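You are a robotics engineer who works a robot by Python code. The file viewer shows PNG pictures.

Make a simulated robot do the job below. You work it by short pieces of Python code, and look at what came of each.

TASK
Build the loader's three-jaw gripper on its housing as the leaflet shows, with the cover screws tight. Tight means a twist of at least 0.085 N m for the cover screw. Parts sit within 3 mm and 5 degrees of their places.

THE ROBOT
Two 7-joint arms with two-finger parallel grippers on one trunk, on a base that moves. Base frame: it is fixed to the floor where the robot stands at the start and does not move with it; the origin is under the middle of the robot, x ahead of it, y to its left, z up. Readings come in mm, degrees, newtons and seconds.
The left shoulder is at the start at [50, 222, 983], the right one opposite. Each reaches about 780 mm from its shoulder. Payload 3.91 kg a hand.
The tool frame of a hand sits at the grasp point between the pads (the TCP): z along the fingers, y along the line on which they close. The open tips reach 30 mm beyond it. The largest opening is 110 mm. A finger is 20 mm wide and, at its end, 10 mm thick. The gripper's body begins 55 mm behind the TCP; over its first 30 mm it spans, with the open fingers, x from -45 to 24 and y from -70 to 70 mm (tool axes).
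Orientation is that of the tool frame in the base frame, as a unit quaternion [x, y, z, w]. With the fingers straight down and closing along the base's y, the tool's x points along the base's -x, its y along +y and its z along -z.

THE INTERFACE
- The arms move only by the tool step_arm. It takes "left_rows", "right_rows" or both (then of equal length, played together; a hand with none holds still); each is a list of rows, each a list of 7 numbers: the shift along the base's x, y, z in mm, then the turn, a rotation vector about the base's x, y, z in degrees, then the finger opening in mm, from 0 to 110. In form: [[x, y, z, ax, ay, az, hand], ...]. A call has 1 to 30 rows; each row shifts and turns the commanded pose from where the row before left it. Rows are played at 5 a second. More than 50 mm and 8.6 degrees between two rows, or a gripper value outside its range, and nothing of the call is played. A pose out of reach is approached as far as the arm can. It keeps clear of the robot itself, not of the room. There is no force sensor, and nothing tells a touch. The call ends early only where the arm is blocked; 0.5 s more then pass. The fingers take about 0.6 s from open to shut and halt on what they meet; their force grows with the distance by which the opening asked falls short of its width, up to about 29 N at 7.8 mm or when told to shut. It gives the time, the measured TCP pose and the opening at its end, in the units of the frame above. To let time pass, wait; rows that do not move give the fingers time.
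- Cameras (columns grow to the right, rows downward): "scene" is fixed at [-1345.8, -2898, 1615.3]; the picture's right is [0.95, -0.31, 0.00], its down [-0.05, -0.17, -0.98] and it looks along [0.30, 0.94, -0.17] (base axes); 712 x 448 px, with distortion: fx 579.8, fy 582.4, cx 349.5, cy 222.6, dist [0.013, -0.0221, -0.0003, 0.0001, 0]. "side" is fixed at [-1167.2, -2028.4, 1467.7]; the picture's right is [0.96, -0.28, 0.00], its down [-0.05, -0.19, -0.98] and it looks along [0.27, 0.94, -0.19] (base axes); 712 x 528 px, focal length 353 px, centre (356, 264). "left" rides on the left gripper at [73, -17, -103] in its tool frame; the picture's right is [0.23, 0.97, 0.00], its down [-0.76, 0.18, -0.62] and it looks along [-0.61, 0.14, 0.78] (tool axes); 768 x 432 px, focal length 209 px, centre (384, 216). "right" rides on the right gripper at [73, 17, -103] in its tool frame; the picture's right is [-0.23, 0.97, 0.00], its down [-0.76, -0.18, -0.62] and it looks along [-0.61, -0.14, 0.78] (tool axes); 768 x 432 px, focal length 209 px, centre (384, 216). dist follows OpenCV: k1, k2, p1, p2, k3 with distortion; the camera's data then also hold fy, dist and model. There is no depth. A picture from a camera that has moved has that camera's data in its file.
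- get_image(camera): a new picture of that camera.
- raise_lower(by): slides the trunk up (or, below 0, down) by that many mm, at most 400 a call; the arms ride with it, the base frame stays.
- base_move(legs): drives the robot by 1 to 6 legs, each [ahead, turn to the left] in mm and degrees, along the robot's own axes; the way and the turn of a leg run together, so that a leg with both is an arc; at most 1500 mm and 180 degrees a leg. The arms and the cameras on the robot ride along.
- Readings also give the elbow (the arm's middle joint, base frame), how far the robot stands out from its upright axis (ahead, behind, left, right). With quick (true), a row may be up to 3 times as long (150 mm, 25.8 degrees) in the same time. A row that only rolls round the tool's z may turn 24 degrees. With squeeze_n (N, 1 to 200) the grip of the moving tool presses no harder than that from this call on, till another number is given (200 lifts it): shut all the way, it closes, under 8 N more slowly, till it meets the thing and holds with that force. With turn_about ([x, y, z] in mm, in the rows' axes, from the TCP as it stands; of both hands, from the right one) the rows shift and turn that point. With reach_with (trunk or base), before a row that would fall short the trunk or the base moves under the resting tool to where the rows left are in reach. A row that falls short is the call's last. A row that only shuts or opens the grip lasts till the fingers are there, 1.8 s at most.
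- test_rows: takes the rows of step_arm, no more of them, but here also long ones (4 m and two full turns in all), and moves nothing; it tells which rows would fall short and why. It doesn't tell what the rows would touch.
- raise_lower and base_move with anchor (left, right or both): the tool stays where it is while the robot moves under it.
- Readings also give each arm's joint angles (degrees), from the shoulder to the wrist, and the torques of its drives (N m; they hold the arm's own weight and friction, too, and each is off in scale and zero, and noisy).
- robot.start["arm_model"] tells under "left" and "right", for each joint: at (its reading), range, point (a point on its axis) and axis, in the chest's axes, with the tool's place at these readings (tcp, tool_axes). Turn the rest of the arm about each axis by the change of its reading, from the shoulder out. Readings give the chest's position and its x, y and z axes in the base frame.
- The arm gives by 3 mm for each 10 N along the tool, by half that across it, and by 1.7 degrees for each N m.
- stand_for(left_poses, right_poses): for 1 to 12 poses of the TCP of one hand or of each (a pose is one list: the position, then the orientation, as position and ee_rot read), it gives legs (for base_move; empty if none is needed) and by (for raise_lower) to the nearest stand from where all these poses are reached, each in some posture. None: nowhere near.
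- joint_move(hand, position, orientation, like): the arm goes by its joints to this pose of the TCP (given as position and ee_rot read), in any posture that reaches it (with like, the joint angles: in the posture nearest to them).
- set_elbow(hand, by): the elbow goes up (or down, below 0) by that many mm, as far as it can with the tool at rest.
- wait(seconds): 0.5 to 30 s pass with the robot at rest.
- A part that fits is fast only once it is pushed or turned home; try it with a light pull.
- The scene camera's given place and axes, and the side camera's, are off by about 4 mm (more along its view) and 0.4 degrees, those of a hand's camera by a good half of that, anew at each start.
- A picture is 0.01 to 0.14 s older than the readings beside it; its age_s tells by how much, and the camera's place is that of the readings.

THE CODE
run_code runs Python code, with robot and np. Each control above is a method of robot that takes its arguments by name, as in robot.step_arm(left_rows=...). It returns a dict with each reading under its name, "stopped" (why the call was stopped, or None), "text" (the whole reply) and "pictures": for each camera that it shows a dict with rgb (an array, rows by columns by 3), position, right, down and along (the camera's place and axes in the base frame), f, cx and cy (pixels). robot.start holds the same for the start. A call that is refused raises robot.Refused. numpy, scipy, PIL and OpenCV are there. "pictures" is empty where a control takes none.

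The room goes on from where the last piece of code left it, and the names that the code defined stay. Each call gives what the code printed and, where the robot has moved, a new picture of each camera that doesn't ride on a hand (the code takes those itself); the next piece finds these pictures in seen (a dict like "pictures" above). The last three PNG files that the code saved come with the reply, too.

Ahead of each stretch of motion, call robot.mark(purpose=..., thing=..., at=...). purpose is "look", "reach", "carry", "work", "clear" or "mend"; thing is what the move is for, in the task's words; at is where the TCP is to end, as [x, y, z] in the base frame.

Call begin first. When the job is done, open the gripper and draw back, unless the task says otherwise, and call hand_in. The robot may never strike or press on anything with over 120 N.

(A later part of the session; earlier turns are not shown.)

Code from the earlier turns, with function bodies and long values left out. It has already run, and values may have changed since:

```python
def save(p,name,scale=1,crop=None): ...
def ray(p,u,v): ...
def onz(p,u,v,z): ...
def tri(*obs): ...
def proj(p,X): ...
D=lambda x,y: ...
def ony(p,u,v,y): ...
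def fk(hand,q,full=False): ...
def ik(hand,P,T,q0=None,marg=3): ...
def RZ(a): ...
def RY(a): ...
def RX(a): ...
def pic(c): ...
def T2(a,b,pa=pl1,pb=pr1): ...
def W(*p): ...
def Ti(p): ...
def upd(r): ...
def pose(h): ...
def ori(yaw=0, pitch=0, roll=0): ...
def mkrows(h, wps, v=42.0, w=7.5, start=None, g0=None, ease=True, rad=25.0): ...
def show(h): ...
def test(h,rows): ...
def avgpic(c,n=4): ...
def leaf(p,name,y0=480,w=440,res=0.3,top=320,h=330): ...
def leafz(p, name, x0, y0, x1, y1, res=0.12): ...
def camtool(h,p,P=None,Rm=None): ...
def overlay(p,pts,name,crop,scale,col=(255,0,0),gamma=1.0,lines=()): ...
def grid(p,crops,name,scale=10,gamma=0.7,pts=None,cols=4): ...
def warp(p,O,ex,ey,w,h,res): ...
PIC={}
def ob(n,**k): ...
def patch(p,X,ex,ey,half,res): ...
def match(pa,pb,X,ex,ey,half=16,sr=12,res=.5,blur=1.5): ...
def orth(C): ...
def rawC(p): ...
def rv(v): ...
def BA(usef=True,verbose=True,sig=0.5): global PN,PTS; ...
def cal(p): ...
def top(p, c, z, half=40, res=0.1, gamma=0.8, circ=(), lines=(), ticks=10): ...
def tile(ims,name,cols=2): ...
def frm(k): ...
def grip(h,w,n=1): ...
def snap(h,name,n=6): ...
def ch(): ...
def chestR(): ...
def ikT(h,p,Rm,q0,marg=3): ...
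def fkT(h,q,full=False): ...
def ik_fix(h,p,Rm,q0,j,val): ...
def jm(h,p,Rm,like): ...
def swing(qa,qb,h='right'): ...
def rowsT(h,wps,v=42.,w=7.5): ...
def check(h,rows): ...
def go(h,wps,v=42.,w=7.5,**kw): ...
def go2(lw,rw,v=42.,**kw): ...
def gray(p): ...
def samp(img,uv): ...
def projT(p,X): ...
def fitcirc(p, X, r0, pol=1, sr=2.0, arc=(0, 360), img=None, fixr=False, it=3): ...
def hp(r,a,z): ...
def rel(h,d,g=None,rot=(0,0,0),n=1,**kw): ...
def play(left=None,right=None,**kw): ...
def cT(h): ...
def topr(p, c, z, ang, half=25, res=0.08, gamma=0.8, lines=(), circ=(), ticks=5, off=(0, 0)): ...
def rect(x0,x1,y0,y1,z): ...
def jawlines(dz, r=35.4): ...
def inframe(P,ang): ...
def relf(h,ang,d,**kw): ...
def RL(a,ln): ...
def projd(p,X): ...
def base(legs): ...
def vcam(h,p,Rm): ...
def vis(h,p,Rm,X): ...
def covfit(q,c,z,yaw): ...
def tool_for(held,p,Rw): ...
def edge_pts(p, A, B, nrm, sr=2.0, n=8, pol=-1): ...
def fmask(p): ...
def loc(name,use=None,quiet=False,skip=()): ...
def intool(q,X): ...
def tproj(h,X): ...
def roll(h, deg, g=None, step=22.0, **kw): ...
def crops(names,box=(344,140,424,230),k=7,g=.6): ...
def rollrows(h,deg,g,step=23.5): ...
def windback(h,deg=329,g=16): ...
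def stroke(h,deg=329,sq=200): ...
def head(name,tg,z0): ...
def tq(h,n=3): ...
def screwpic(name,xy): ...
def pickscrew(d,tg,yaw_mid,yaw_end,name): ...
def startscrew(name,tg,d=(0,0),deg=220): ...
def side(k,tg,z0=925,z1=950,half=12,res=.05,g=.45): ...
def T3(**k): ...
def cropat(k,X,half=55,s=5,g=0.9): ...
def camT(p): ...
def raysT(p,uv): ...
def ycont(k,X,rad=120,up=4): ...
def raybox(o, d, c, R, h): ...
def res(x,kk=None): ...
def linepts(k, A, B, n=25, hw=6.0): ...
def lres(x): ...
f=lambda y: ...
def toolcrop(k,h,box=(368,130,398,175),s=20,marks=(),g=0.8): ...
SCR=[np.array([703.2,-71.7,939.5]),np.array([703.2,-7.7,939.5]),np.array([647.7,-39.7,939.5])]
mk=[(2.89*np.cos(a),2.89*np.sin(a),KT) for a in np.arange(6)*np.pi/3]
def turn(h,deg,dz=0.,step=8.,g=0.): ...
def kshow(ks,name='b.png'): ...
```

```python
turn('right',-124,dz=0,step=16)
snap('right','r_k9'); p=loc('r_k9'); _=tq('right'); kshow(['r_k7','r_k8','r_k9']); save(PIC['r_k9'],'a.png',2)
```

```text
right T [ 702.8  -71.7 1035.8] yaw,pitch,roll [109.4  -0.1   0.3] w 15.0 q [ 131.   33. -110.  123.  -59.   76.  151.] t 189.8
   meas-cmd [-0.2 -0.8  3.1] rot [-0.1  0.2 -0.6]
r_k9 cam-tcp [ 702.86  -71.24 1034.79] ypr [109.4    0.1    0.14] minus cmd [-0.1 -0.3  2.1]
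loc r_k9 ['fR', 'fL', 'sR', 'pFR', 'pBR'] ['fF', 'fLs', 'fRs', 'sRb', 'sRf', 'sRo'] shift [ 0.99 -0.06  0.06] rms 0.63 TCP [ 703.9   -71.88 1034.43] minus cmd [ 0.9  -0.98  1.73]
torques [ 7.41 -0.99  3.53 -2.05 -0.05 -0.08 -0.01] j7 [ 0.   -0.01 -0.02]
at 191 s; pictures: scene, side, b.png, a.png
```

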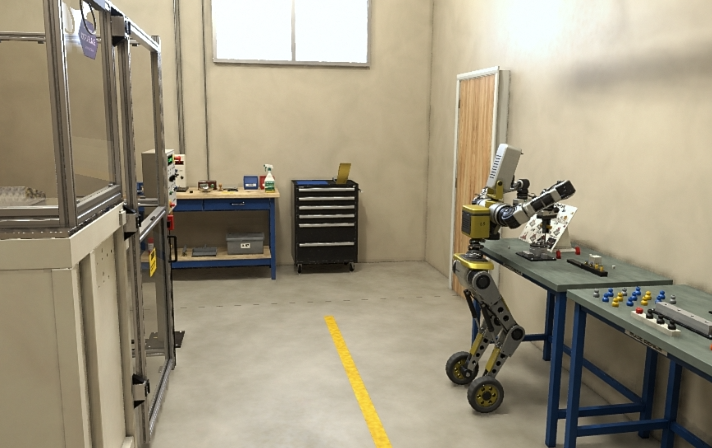

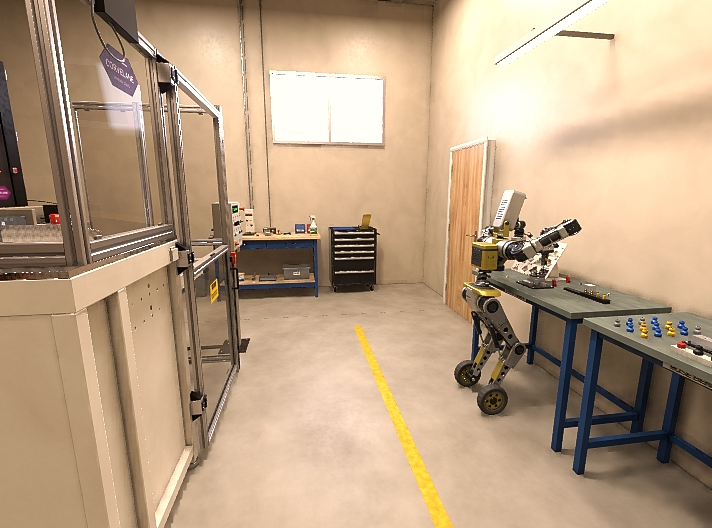

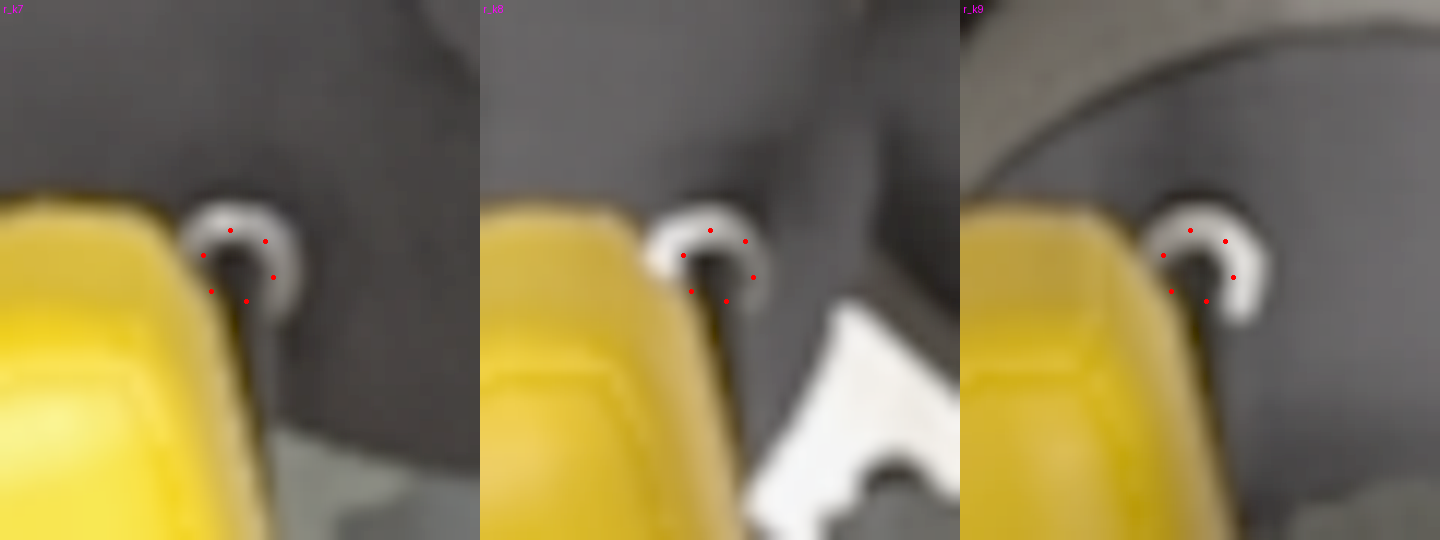

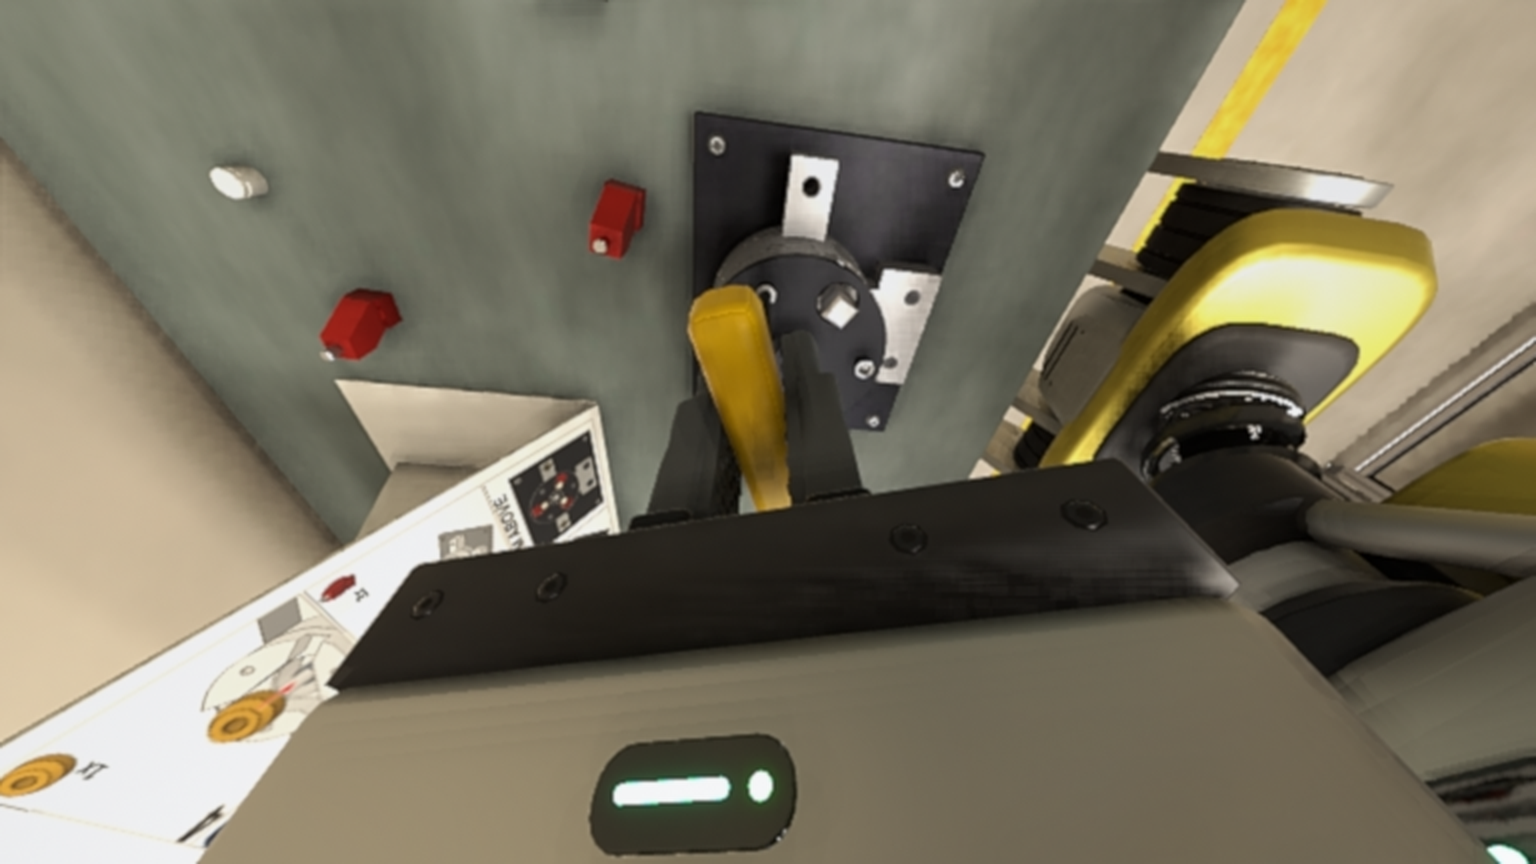

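```python
def rewind(deg=304.,up=7.5,down=7.5):
    n=int(np.ceil(deg/23.5))
    rows=[[0,0,up,0,0,0,0.],[0,0,0,0,0,0,0.]]+[[0,0,0,0,0,deg/n,0.]]*n+[[0,0,0,0,0,0,0.]]+[[0,0,-down*0.55,0,0,0,0.],[0,0,-down*0.45,0,0,0,0.]]
    return play(right=rows)
rewind(304,7.5,7.0)
snap('right','r_k10'); p=loc('r_k10'); kshow(['r_k7','r_k9','r_k10']); print(cT('right'))
```

```text
right T [ 702.9  -71.7 1035.8] yaw,pitch,roll [53.8 -0.2  0.1] w 15.0 q [ 100.   35.  -78.  123.  -73.  100. -143.] t 195.0
   meas-cmd [-0.1 -0.8  2.6] rot [-0.1  0.2 -0.2]
r_k10 cam-tcp [ 702.86  -72.6  1034.26] ypr [53.7  -0.18  0.1 ] minus cmd [-0.1 -1.7  1.1]
loc r_k10 ['fR', 'fL', 'sR', 'pFL', 'pBL'] ['fF', 'fLs', 'fRs', 'sLf', 'sLo', 'sRb', 'sRf', 'sRo'] shift [ 0.62  0.4  -0.2 ] rms 0.45 TCP [ 703.43  -72.16 1034.06] minus cmd [ 0.43 -1.26  0.86]
[ 703.   -70.9 1033.2]
at 195 s; pictures: scene, side, b.png
```

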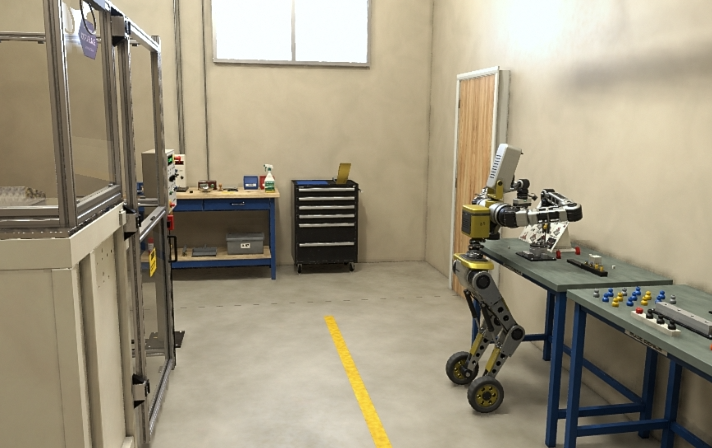

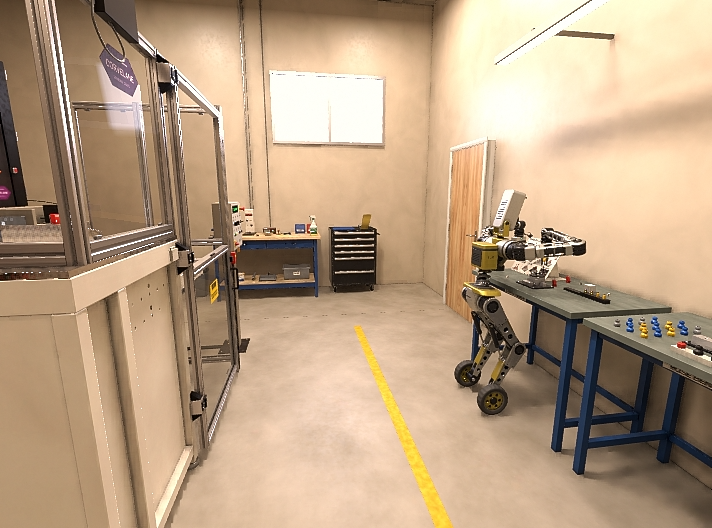

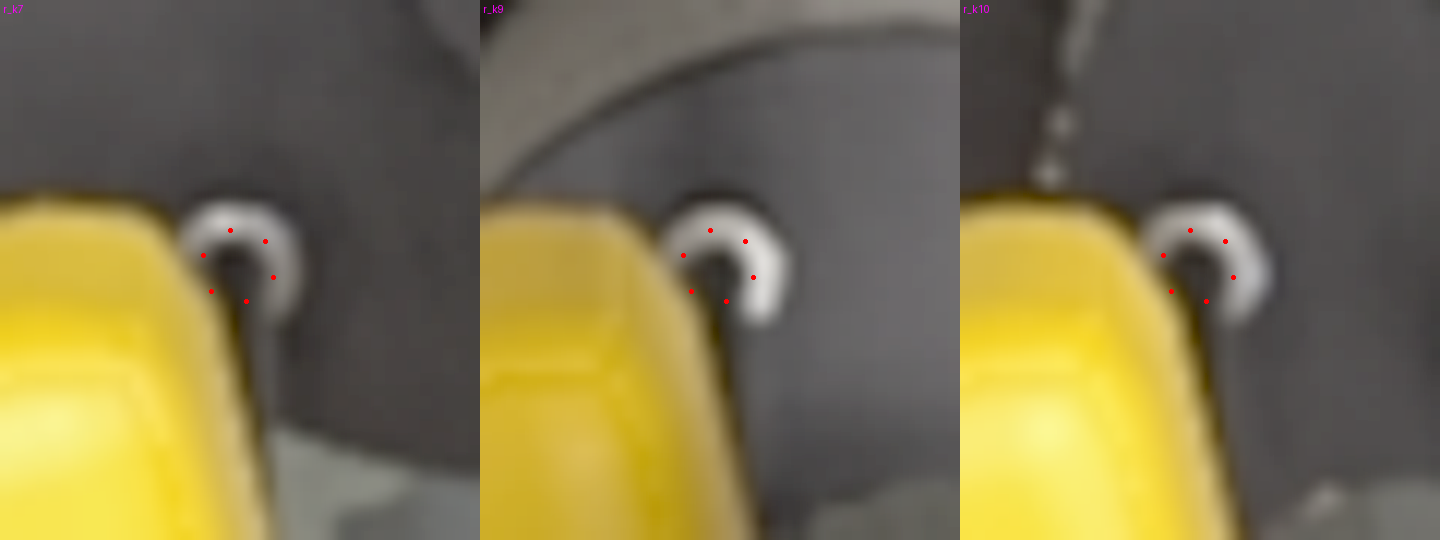

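```python
r=robot.get_image(camera='right')
print([k for k in r.keys()])
print(r['text'][:1500])
```

```text
['stopped', 'text', 'taken', 'pictures']
taken
at 195 s; pictures: none, as the robot has not moved
```

```python
r=turn('right',-100,dz=-0.5,step=20)
print(type(r)); 
if isinstance(r,dict):
    print(list(r.keys())); print(r.get('right') if 'right' in r else '')
```

```text
right T [ 702.9  -71.7 1035.5] yaw,pitch,roll [-46.   -0.2  -0.4] w 15.0 q [110.  36. -88. 123. -69.  93. -46.] t 196.4
   meas-cmd [-0.1 -0.8  2.8] rot [-0.1  0.4  0. ]
<class 'dict'>
['stopped', 'text', 't', 'left_position', 'left_ee_rot', 'left_gripper_width', 'left_joint angles', 'left_joint torques', 'left_elbow', 'right_position', 'right_ee_rot', 'right_gripper_width', 'right_joint angles', 'right_joint torques', 'right_elbow', "right joints allow a turn about the tool's z of", 'trunk travel left (down, up)', 'robot x, y, heading', 'stands out', 'chest position', 'chest axes', 'pictures']
at 196 s; pictures: scene, side
```

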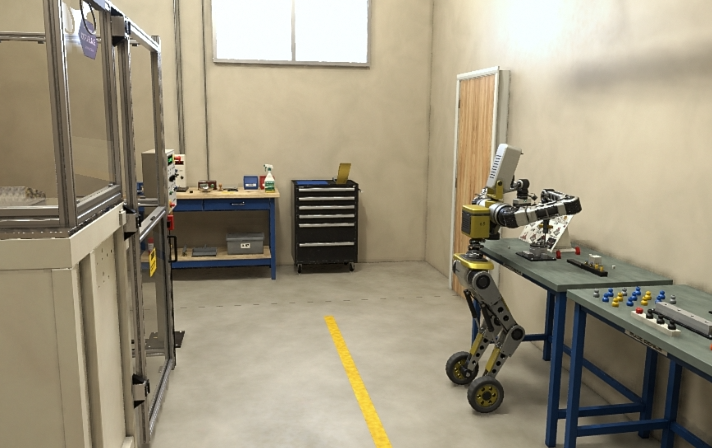

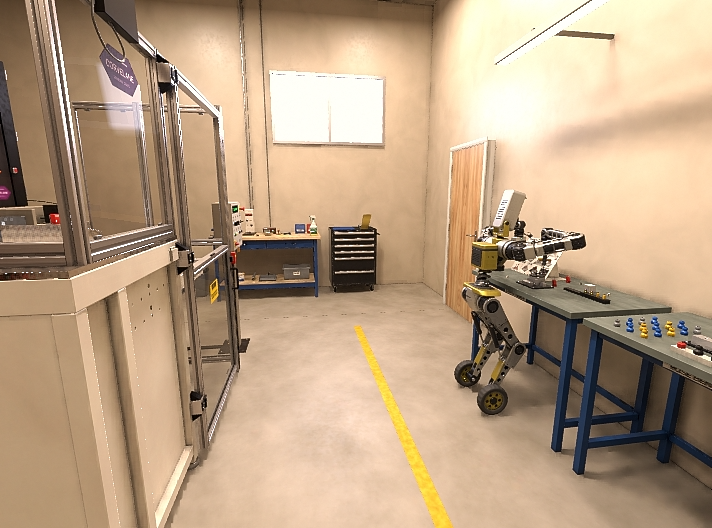

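```python
print(r['right_joint torques'], r["right joints allow a turn about the tool's z of"])
def drive(total,piece,pitch=1.0,lim=0.055,step=20):
    done=0
    while done<total-1e-6:
        d=min(piece,total-done)
        r=turn('right',-d,dz=-pitch*d/360,step=step); done+=d
        t7=r['right_joint torques'][6]; print('   done',done,'t7',t7,r["right joints allow a turn about the tool's z of"])
        if abs(t7+0.015)>lim or r['stopped']: break
    return done,t7
if abs(r['right_joint torques'][6])<0.06: print(drive(204,102))
snap('right','r_k11'); p=loc('r_k11'); kshow(['r_k9','r_k11']); print(cT('right'))
```

```text
[8.74, 0.21, 3.99, -1.45, -0.45, -0.05, 0.04] [260.0, -130.0]
right T [ 704.   -72.1 1034.3] yaw,pitch,roll [-148.2    0.2   -0.3] w 15.0 q [120.  35. -99. 124. -64.  84.  53.] t 198.0
   meas-cmd [ 1.  -1.2  1.9] rot [ 0.1  0.3 -0.2]
   done 102 t7 0.03 [160.0, -230.0]
right T [ 703.5  -71.9 1034. ] yaw,pitch,roll [109.1   0.1  -0.2] w 15.0 q [ 134.   32. -114.  124.  -57.   73.  150.] t 199.7
   meas-cmd [ 0.5 -1.   1.9] rot [ 0.2 -0.1 -0.9]
   done 204 t7 -0.01 [50.0, -330.0]
(204, -0.01)
r_k11 cam-tcp [ 702.94  -70.84 1034.  ] ypr [109.2    0.05  -0.06] minus cmd [-0.1  0.1  1.9]
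loc r_k11 ['fR', 'fL', 'sR', 'pFL', 'pBR'] ['fF', 'fLs', 'fRs', 'sRb', 'sRf', 'sRo'] shift [ 0.34 -1.7  -0.3 ] rms 0.64 TCP [ 703.22  -72.63 1033.64] minus cmd [ 0.22 -1.73  1.51]
[ 703.    -70.9  1032.13]
at 200 s; pictures: scene, side, b.png
```

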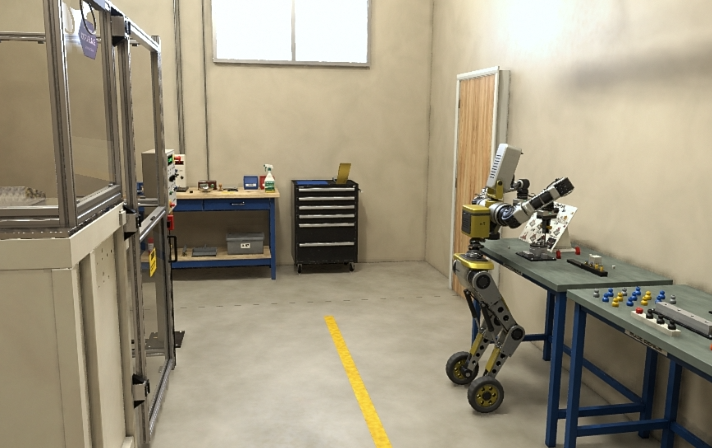

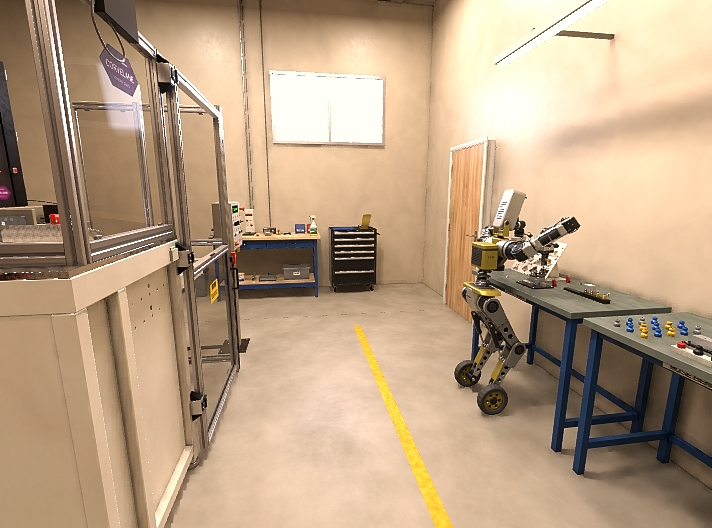

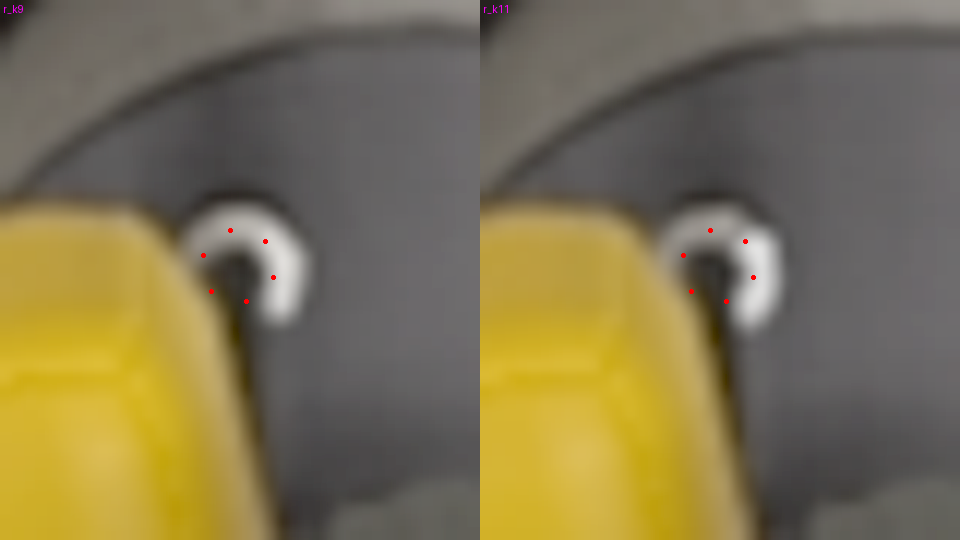

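```python
rewind(304,7.5,7.2)
snap('right','r_k12'); p=loc('r_k12')
lag=p['Pt'][2]-cT('right')[2]; print('lag',lag)
if lag<2.2: print(drive(304,61,lim=0.075,step=21))
snap('right','r_k13'); p=loc('r_k13'); kshow(['r_k11','r_k12','r_k13']); print(cT('right'))
```

```text
right T [ 703.   -72.6 1034.7] yaw,pitch,roll [53.7 -0.2  0.1] w 15.0 q [  98.   34.  -76.  123.  -74.  101. -142.] t 203.6
   meas-cmd [-0.  -1.7  2.3] rot [-0.1  0.2 -0.3]
r_k12 cam-tcp [ 703.54  -71.56 1034.05] ypr [53.64 -0.18  0.11] minus cmd [ 0.5 -0.7  1.6]
loc r_k12 ['fR', 'fL', 'sR', 'pFL', 'pBL', 'pBR'] ['fF', 'fLs', 'fRs', 'sLf', 'sLo', 'sRb', 'sRf', 'sRo'] shift [-0.17 -0.37 -0.64] rms 0.43 TCP [ 703.33  -71.97 1033.36] minus cmd [ 0.33 -1.07  0.93]
lag 0.9263532889101498
right T [ 702.9  -72.7 1034.6] yaw,pitch,roll [-7.4 -0.1 -0. ] w 15.0 q [104.  35. -82. 124. -72.  97. -82.] t 204.6
   meas-cmd [-0.1 -1.8  2.3] rot [-0.   0.1 -0.4]
   done 61 t7 0.02 [300.0, -90.0]
right T [ 702.8  -72.9 1034.4] yaw,pitch,roll [-68.3  -0.   -0.2] w 15.0 q [110.  36. -88. 123. -69.  92. -23.] t 205.7
   meas-cmd [-0.2 -2.   2.3] rot [-0.   0.2 -0.3]
   done 122 t7 0.0 [240.0, -150.0]
right T [ 702.7  -72.7 1034.2] yaw,pitch,roll [-129.6    0.2    0.2] w 15.0 q [116.  36. -95. 124. -66.  87.  36.] t 207.0
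   meas-cmd [-0.3 -1.8  2.3] rot [-0.3 -0.  -0.6]
   done 183 t7 0.03 [170.0, -210.0]
right T [ 703.9  -72.7 1032.8] yaw,pitch,roll [169.4   0.5  -0.2] w 15.0 q [ 124.   35. -102.  123.  -63.   82.   94.] t 208.0
   meas-cmd [ 0.9 -1.8  1. ] rot [ 0.2  0.5 -0.6]
   done 244 t7 0.02 [110.0, -270.0]
right T [ 703.7  -72.6 1032.7] yaw,pitch,roll [110.6   0.1   0.1] w 15.1 q [ 132.   33. -111.  123.  -58.   76.  150.] t 209.0
   meas-cmd [ 0.7 -1.7  1.1] rot [0.1 0.1 0.6]
   done 304 t7 0.51 [50.0, -330.0]
(304, 0.51)
r_k13 cam-tcp [ 702.7   -70.62 1032.74] ypr [110.4    0.01  -0.03] minus cmd [-0.3  0.3  1.2]
loc r_k13 ['fR', 'fL', 'sR', 'pFL', 'pFR', 'pBR'] ['fF', 'fLs', 'fRs', 'sRb', 'sRf', 'sRo'] shift [ 0.87 -2.15  0.05] rms 0.61 TCP [ 703.53  -72.85 1032.74] minus cmd [ 0.53 -1.95  1.15]
[ 703.    -70.9  1031.59]
at 209 s; pictures: scene, side, b.png
```

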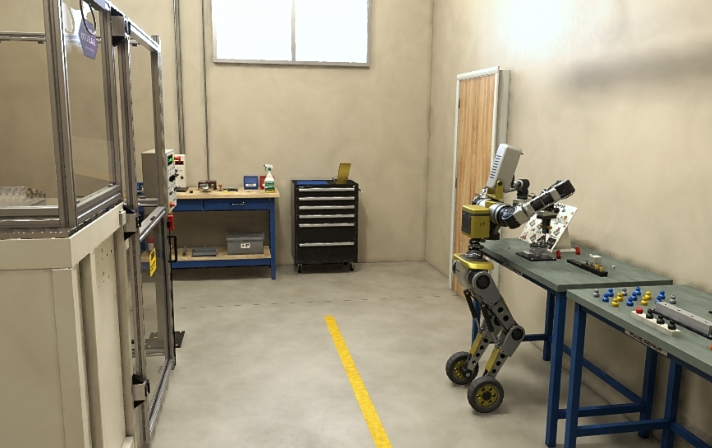

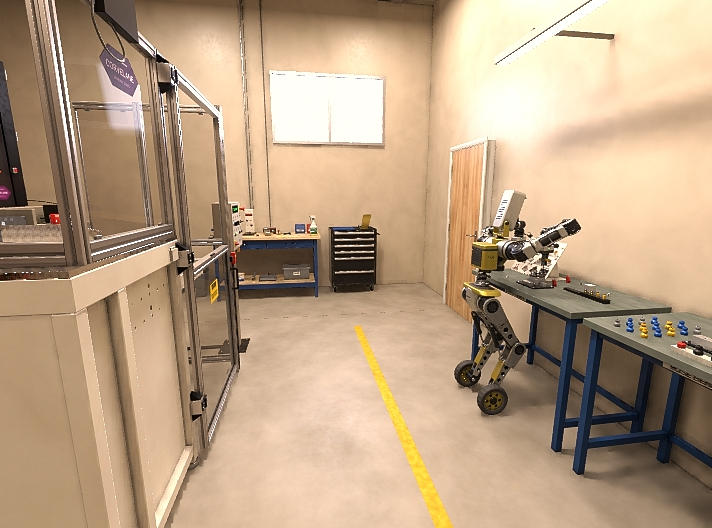

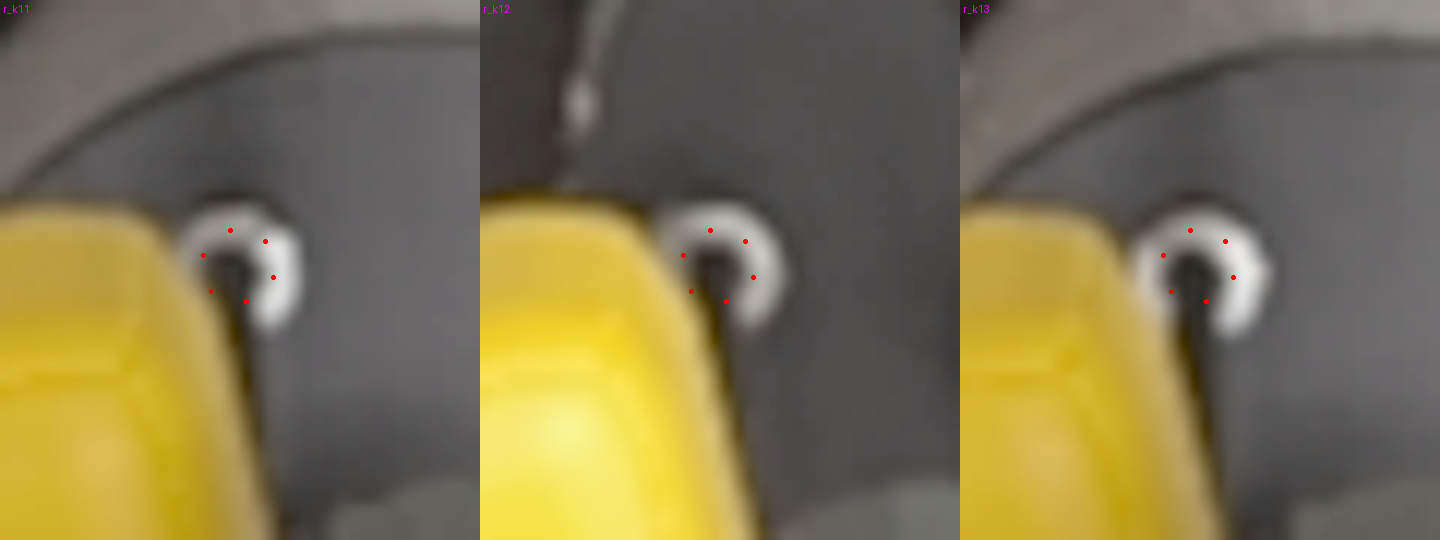

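```python
_=tq('right',2)
play(right=[[0,0,0,0,0,4.,0.],[0,0,8.,0,0,0,0.]])
robot.mark(purpose="carry",thing="hex key",at=list(W(703.2,-7.0,1044)))
# up over the rod and posts while winding back
def multi(h,wps,maxroll=23.5):
    return go(h,wps)
y0=-246.
go('right',[(np.array([703.0,-68,1054.]),ori(-238),0.)],w=8.3)
roll_needed=None
print(cT('right'))
snap('right','r_k14'); p=loc('r_k14'); kshow(['r_k13','r_k14'])
```

```text
torques [ 8.16 -0.36  3.62 -3.43 -0.28 -0.03  0.44] j7 [0.45 0.43]
right T [ 704.3  -73.3 1038. ] yaw,pitch,roll [113.5  -0.    0. ] w 15.0 q [ 132.   33. -110.  123.  -58.   77.  146.] t 210.7
   meas-cmd [ 1.3 -2.4 -1.6] rot [-0.  -0.  -0.5]
right T [ 703.5  -68.3 1055.8] yaw,pitch,roll [121.9   0.1   0.1] w 15.0 q [ 131.   33. -108.  122.  -57.   79.  138.] t 211.4
   meas-cmd [ 0.5 -0.3  1.8] rot [ 0.   0.1 -0.1]
[ 703.  -68. 1054.]
r_k14 cam-tcp [ 703.85  -68.2  1054.38] ypr [121.78  -0.02   0.03] minus cmd [ 0.8 -0.2  0.4]
loc r_k14 ['fR', 'sR', 'pFR', 'pBR'] ['fF', 'fRs', 'sRb', 'sRf', 'sRo'] shift [ 0.62 -0.88 -0.66] rms 0.56 TCP [ 704.52  -69.12 1053.68] minus cmd [ 1.52 -1.12 -0.32]
at 211 s; pictures: scene, side, b.png
```

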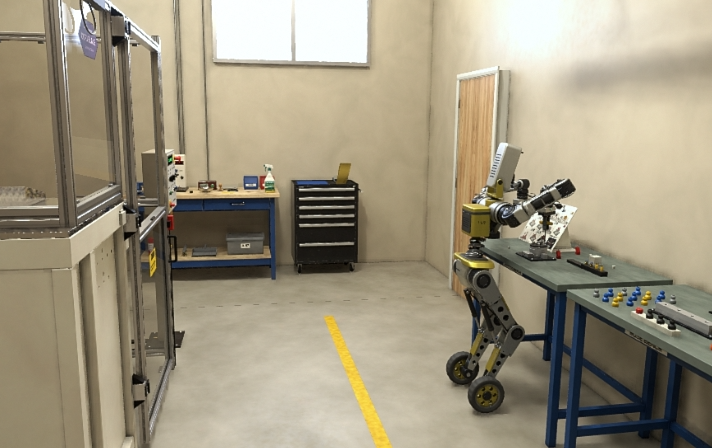

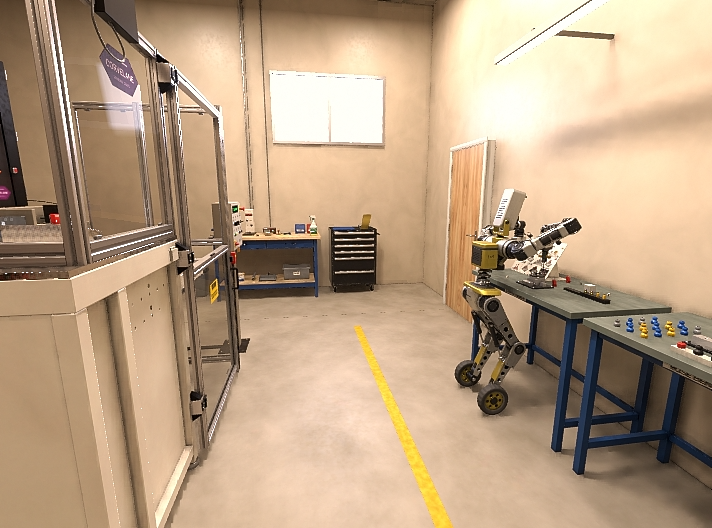

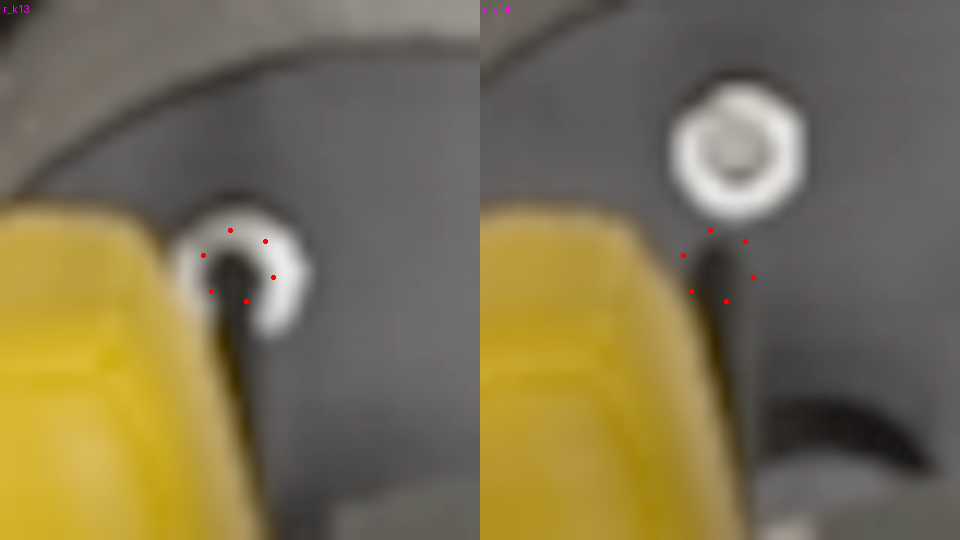

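```python
def keymove(xy,yaw_from,yaw_to,z_end,zc=1054.):
    rows=rowsT('right',[(np.array([xy[0],xy[1],zc]),ori(yaw_from+32),0.)],v=42,w=8.2)
    rows=[list(r) for r in rows]
    rem=yaw_to-yaw_from-32; n=int(np.ceil(rem/23.5))
    rows+=[[0,0,0,0,0,rem/n,0.]]*n+[[0,0,z_end-zc,0,0,0,0.]]
    check('right',rows)
    return play(right=rows)
keymove((703.2,-6.6),-238,62,1043.)
snap('right','r_k15'); p=loc('r_k15'); kshow(['r_k5','r_k15']); print(cT('right'))
SCR2=[]
for k in ['r_k5','r_k15']:
    p=loc(k,quiet=True)
    for S in SCR:
        try: print(k,np.round(fitcirc(p,S,5.,pol=-1,sr=1.2)[0],2))
        except Exception as e: print(k,e)
```

```text
right T [ 704.2   -8.  1044.3] yaw,pitch,roll [62.   0.2  0. ] w 15.0 q [ 100.   21.  -78.  116.  -74.  100. -145.] t 215.4
   meas-cmd [ 1.  -1.4  1.3] rot [ 0.2 -0.   0. ]
r_k15 cam-tcp [ 702.83   -6.62 1042.58] ypr [61.88  0.12 -0.05] minus cmd [-0.4 -0.  -0.4]
loc r_k15 ['fL', 'sR', 'sL', 'pFL', 'pBR'] ['fF', 'fLs', 'sLb', 'sLf', 'sLo', 'sRb', 'sRf'] shift [ 1.35 -1.03  0.11] rms 0.46 TCP [ 704.2    -7.69 1042.68] minus cmd [ 1.   -1.09 -0.32]
[ 703.2   -6.6 1043. ]
r_k5 [703.23 -71.65 939.5 ]
r_k5 [703.66  -6.98 939.5 ]
r_k5 [647.74 -39.32 939.5 ]
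r_k15 [702.7  -71.74 939.5 ]
r_k15 [703.33  -7.39 939.5 ]
r_k15 [647.6  -39.65 939.5 ]
at 215 s; pictures: scene, side, b.png
```

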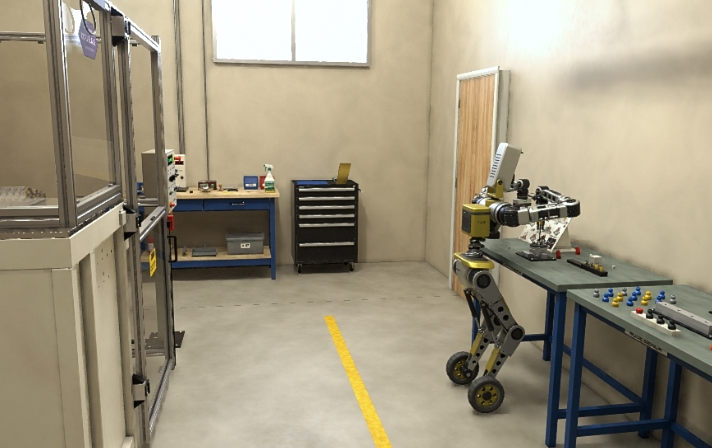

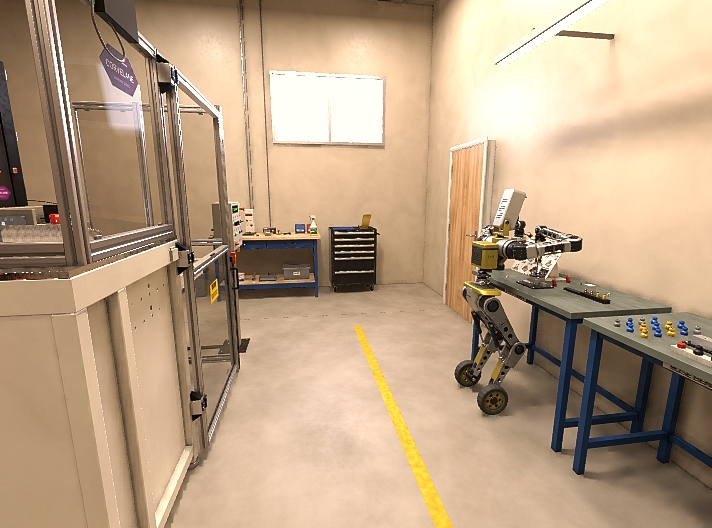

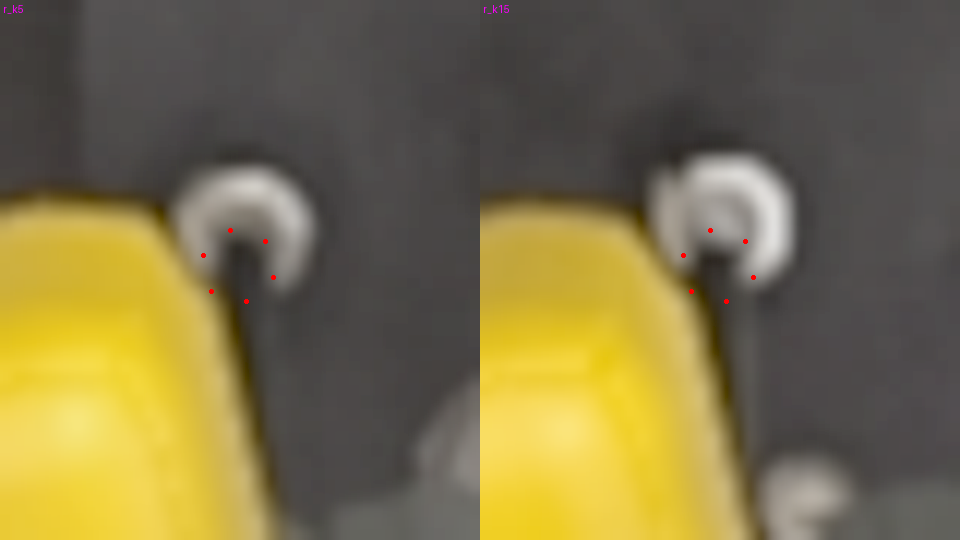

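```python
def headtool(k,xy,z):
    p=loc(k,quiet=True)
    c=fitcirc(p,np.array([xy[0],xy[1],z]),5.,pol=-1,sr=1.3,fixr=True,arc=ARC(p))[0]
    return c, np.array(p['Rt']).T@(c-p['Pt'])
def ARC(p):
    R=np.array(p['Rt']); a=np.degrees(np.arctan2(R[1,0],R[0,0]))  # tool +x direction
    return (a-115,a+60)
for k,xy,z in [('r_k7',SCR[0],939.5),('r_k8',SCR[0],939.1),('r_k9',SCR[0],938.8),('r_k10',SCR[0],938.8),('r_k11',SCR[0],938),('r_k12',SCR[0],938),('r_k5',SCR[0],939.5),('r_k6',SCR[0],939.5),('r_k15',SCR[1],939.5)]:
    c,t=headtool(k,xy,z); print(k,np.round(c,2),np.round(t,2))
print(np.round(loc('r_k15',quiet=True)['Rt'],3))
```

```text
r_k7 [703.23 -71.65 939.5 ] [ 6.33 92.29 95.25]
r_k8 [703.14 -71.76 939.1 ] [ 75.88 -52.66  95.99]
r_k9 [703.33 -71.81 938.8 ] [-86.68 -33.73  95.16]
r_k10 [703.07 -71.89 938.8 ] [-76.81  52.19  95.1 ]
r_k11 [703.17 -71.98 938.  ] [-86.74 -33.75  95.68]
r_k12 [703.14 -71.86 938.  ] [-76.75  52.08  95.17]
r_k5 [703.05 -71.63 939.5 ] [-49.51  79.37 103.58]
r_k6 [703.19 -71.62 939.5 ] [-48.93  79.18  97.55]
r_k15 [703.1   -7.49 939.5 ] [-78.11  48.9  103.26]
[[-0.58 -0.81  0.  ]
 [-0.81  0.58  0.  ]
 [-0.   -0.   -1.  ]]
at 215 s; pictures: none, as the robot has not moved
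```

```python
def ARC(p):
    R=np.array(p['Rt']); x=Ti(R[:,0]); a=np.degrees(np.arctan2(x[1],x[0]))
    return (a-115,a+60)
def headtool(k,xy,z):
    p=loc(k,quiet=True)
    c=fitcirc(p,np.array([xy[0],xy[1],z]),5.,pol=-1,sr=1.3,fixr=True,arc=ARC(p))[0]
    return c, np.array(p['Rt']).T@(W(*c)-p['Pt'])
for k,xy,z in [('r_k7',SCR[0],939.5),('r_k8',SCR[0],939.1),('r_k9',SCR[0],938.8),('r_k10',SCR[0],938.8),('r_k11',SCR[0],938),('r_k12',SCR[0],938),('r_k5',SCR[0],939.5),('r_k6',SCR[0],939.5),('r_k15',SCR[1],939.5)]:
    c,t=headtool(k,xy,z); print(k,np.round(c,2),np.round(t,2))
```

```text
r_k7 [703.23 -71.66 939.5 ] [-0.35  0.06 95.61]
r_k8 [703.15 -71.77 939.1 ] [-0.56 -0.65 95.6 ]
r_k9 [703.3 -71.8 938.8] [-0.66  0.2  95.63]
r_k10 [703.08 -71.91 938.8 ] [-0.29  0.28 95.26]
r_k11 [703.14 -71.97 938.  ] [-0.64 -0.05 95.64]
r_k12 [703.14 -71.87 938.  ] [-0.33  0.03 95.36]
r_k5 [703.05 -71.63 939.5 ] [ -0.63   0.91 103.83]
r_k6 [703.19 -71.62 939.5 ] [-0.28  0.56 97.84]
r_k15 [703.11  -7.51 939.5 ] [  0.54   1.17 103.18]
at 215 s; pictures: none, as the robot has not moved
```

```python
robot.mark(purpose="work",thing="cover screw",at=list(W(702.0,-6.8,1034.5)))
go('right',[(np.array([702.0,-6.8,1039.5]),None,0.),(np.array([702.0,-6.8,1035.0]),None,0.)],v=4)
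snap('right','r_k16'); print(np.round(headtool('r_k16',SCR[1],939.5)[1],2))
turn('right',-60,step=8,dz=-0.5)
snap('right','r_k17'); p=loc('r_k17'); print(np.round(headtool('r_k17',SCR[1],939.5)[1],2)); kshow(['r_k16','r_k17'])
```

```text
right T [ 702.2   -9.2 1036.2] yaw,pitch,roll [61.9 -0.1 -0.1] w 15.0 q [ 100.   21.  -79.  116.  -75.   99. -145.] t 216.4
   meas-cmd [ 0.2 -2.4  1.2] rot [-0.1 -0.1 -0.1]
r_k16 cam-tcp [ 702.61   -8.98 1036.53] ypr [61.65 -0.09 -0.1 ] minus cmd [ 0.6 -2.2  1.5]
[-0.99  0.04 96.76]
right T [ 701.9   -8.8 1036.1] yaw,pitch,roll [ 2.   0.  -0.2] w 15.0 q [105.  22. -84. 116. -72.  95. -86.] t 218.4
   meas-cmd [-0.1 -2.   1.6] rot [-0.2 -0.  -0. ]
r_k17 cam-tcp [ 701.53   -6.72 1035.4 ] ypr [ 1.85  0.09 -0.22] minus cmd [-0.5  0.1  0.9]
loc r_k17 ['fR', 'fL', 'sR', 'sL', 'pFR', 'pBL', 'pBR'] ['fF', 'fLs', 'fRs', 'sLb', 'sLf', 'sLo', 'sRb', 'sRf', 'sRo'] shift [ 0.67 -0.26  0.42] rms 0.48 TCP [ 702.25   -6.95 1035.85] minus cmd [ 0.25 -0.15  1.35]
[-0.79  0.18 96.35]
at 218 s; pictures: scene, side, b.png
```

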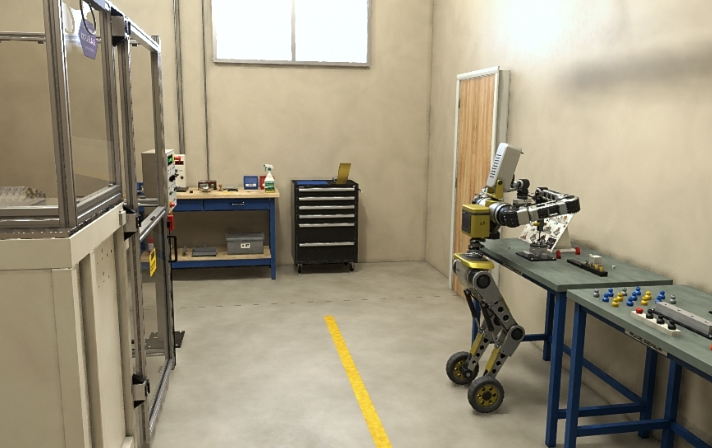

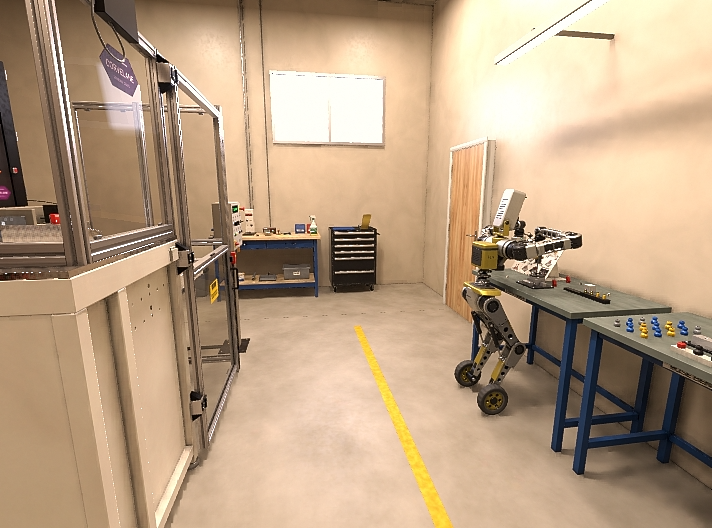

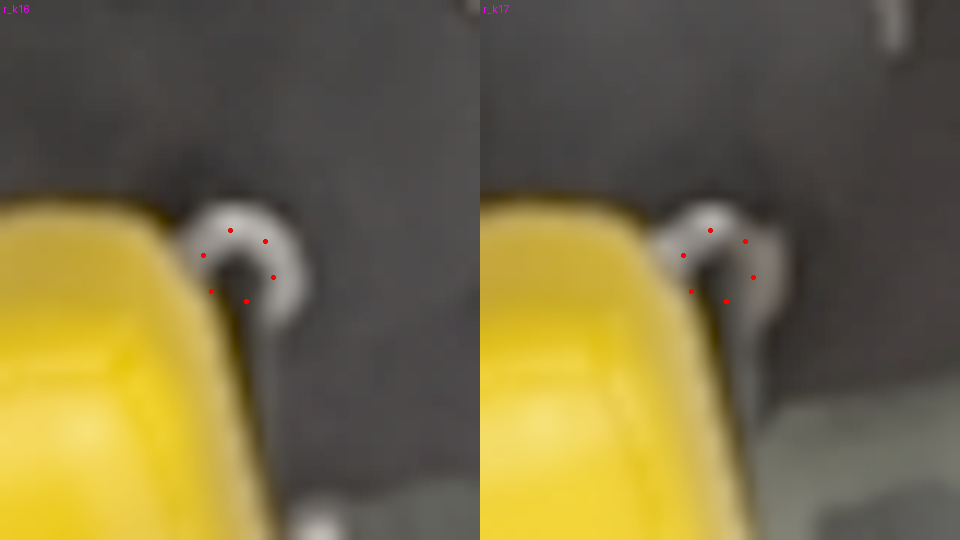

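```python
print(drive(242,121,lim=0.075,step=21))
snap('right','r_k18'); p=loc('r_k18'); print(cT('right'),np.round(headtool('r_k18',SCR[1],939.5)[1],2))
rewind(304,7.5,7.3)
snap('right','r_k19'); p=loc('r_k19'); print(cT('right'),np.round(headtool('r_k19',SCR[1],939.5)[1],2))
kshow(['r_k17','r_k18','r_k19'])
```

```text
right T [ 702.4   -8.9 1035.7] yaw,pitch,roll [-119.4   -0.1    0.2] w 15.0 q [118.  22. -96. 116. -65.  83.  31.] t 220.0
   meas-cmd [ 0.4 -2.1  1.5] rot [-0.  -0.2 -0.4]
   done 121 t7 0.01 [200.0, -210.0]
right T [ 702.6   -8.1 1036.2] yaw,pitch,roll [119.5  -0.3  -0.1] w 15.0 q [ 135.   18. -113.  116.  -53.   68.  143.] t 221.6
   meas-cmd [ 0.6 -1.3  2.4] rot [-0.3 -0.3 -0.5]
   done 242 t7 0.04 [80.0, -330.0]
(242, 0.04)
r_k18 cam-tcp [ 703.25   -7.39 1036.19] ypr [119.4   -0.13  -0.14] minus cmd [ 1.3 -0.6  2.4]
loc r_k18 ['fR', 'sR', 'pFL', 'pFR'] ['fF', 'fLs', 'fRs', 'sRb', 'sRf'] shift [ 0.61 -0.41 -0.62] rms 0.61 TCP [ 703.77   -8.17 1035.32] minus cmd [ 1.77 -1.37  1.5 ]
[ 702.     -6.8  1033.83] [-1.42  0.3  95.82]
right T [ 702.2   -8.4 1036.2] yaw,pitch,roll [63.6  0.  -0.2] w 15.0 q [  99.   21.  -77.  116.  -76.  100. -146.] t 225.5
   meas-cmd [ 0.2 -1.6  2.2] rot [-0.  -0.2 -0.4]
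r_k19 cam-tcp [ 702.09   -8.18 1035.6 ] ypr [63.67 -0.05 -0.18] minus cmd [ 0.1 -1.4  1.6]
loc r_k19 ['fL', 'sR', 'sL', 'pFL', 'pBR'] ['fF', 'fLs', 'sLb', 'sLf', 'sLo', 'sRb', 'sRf'] shift [ 0.51 -0.04 -0.38] rms 0.51 TCP [ 702.65   -8.25 1035.23] minus cmd [ 0.65 -1.45  1.2 ]
[ 702.     -6.8  1034.03] [-0.95  0.21 95.73]
at 226 s; pictures: scene, side, b.png
```

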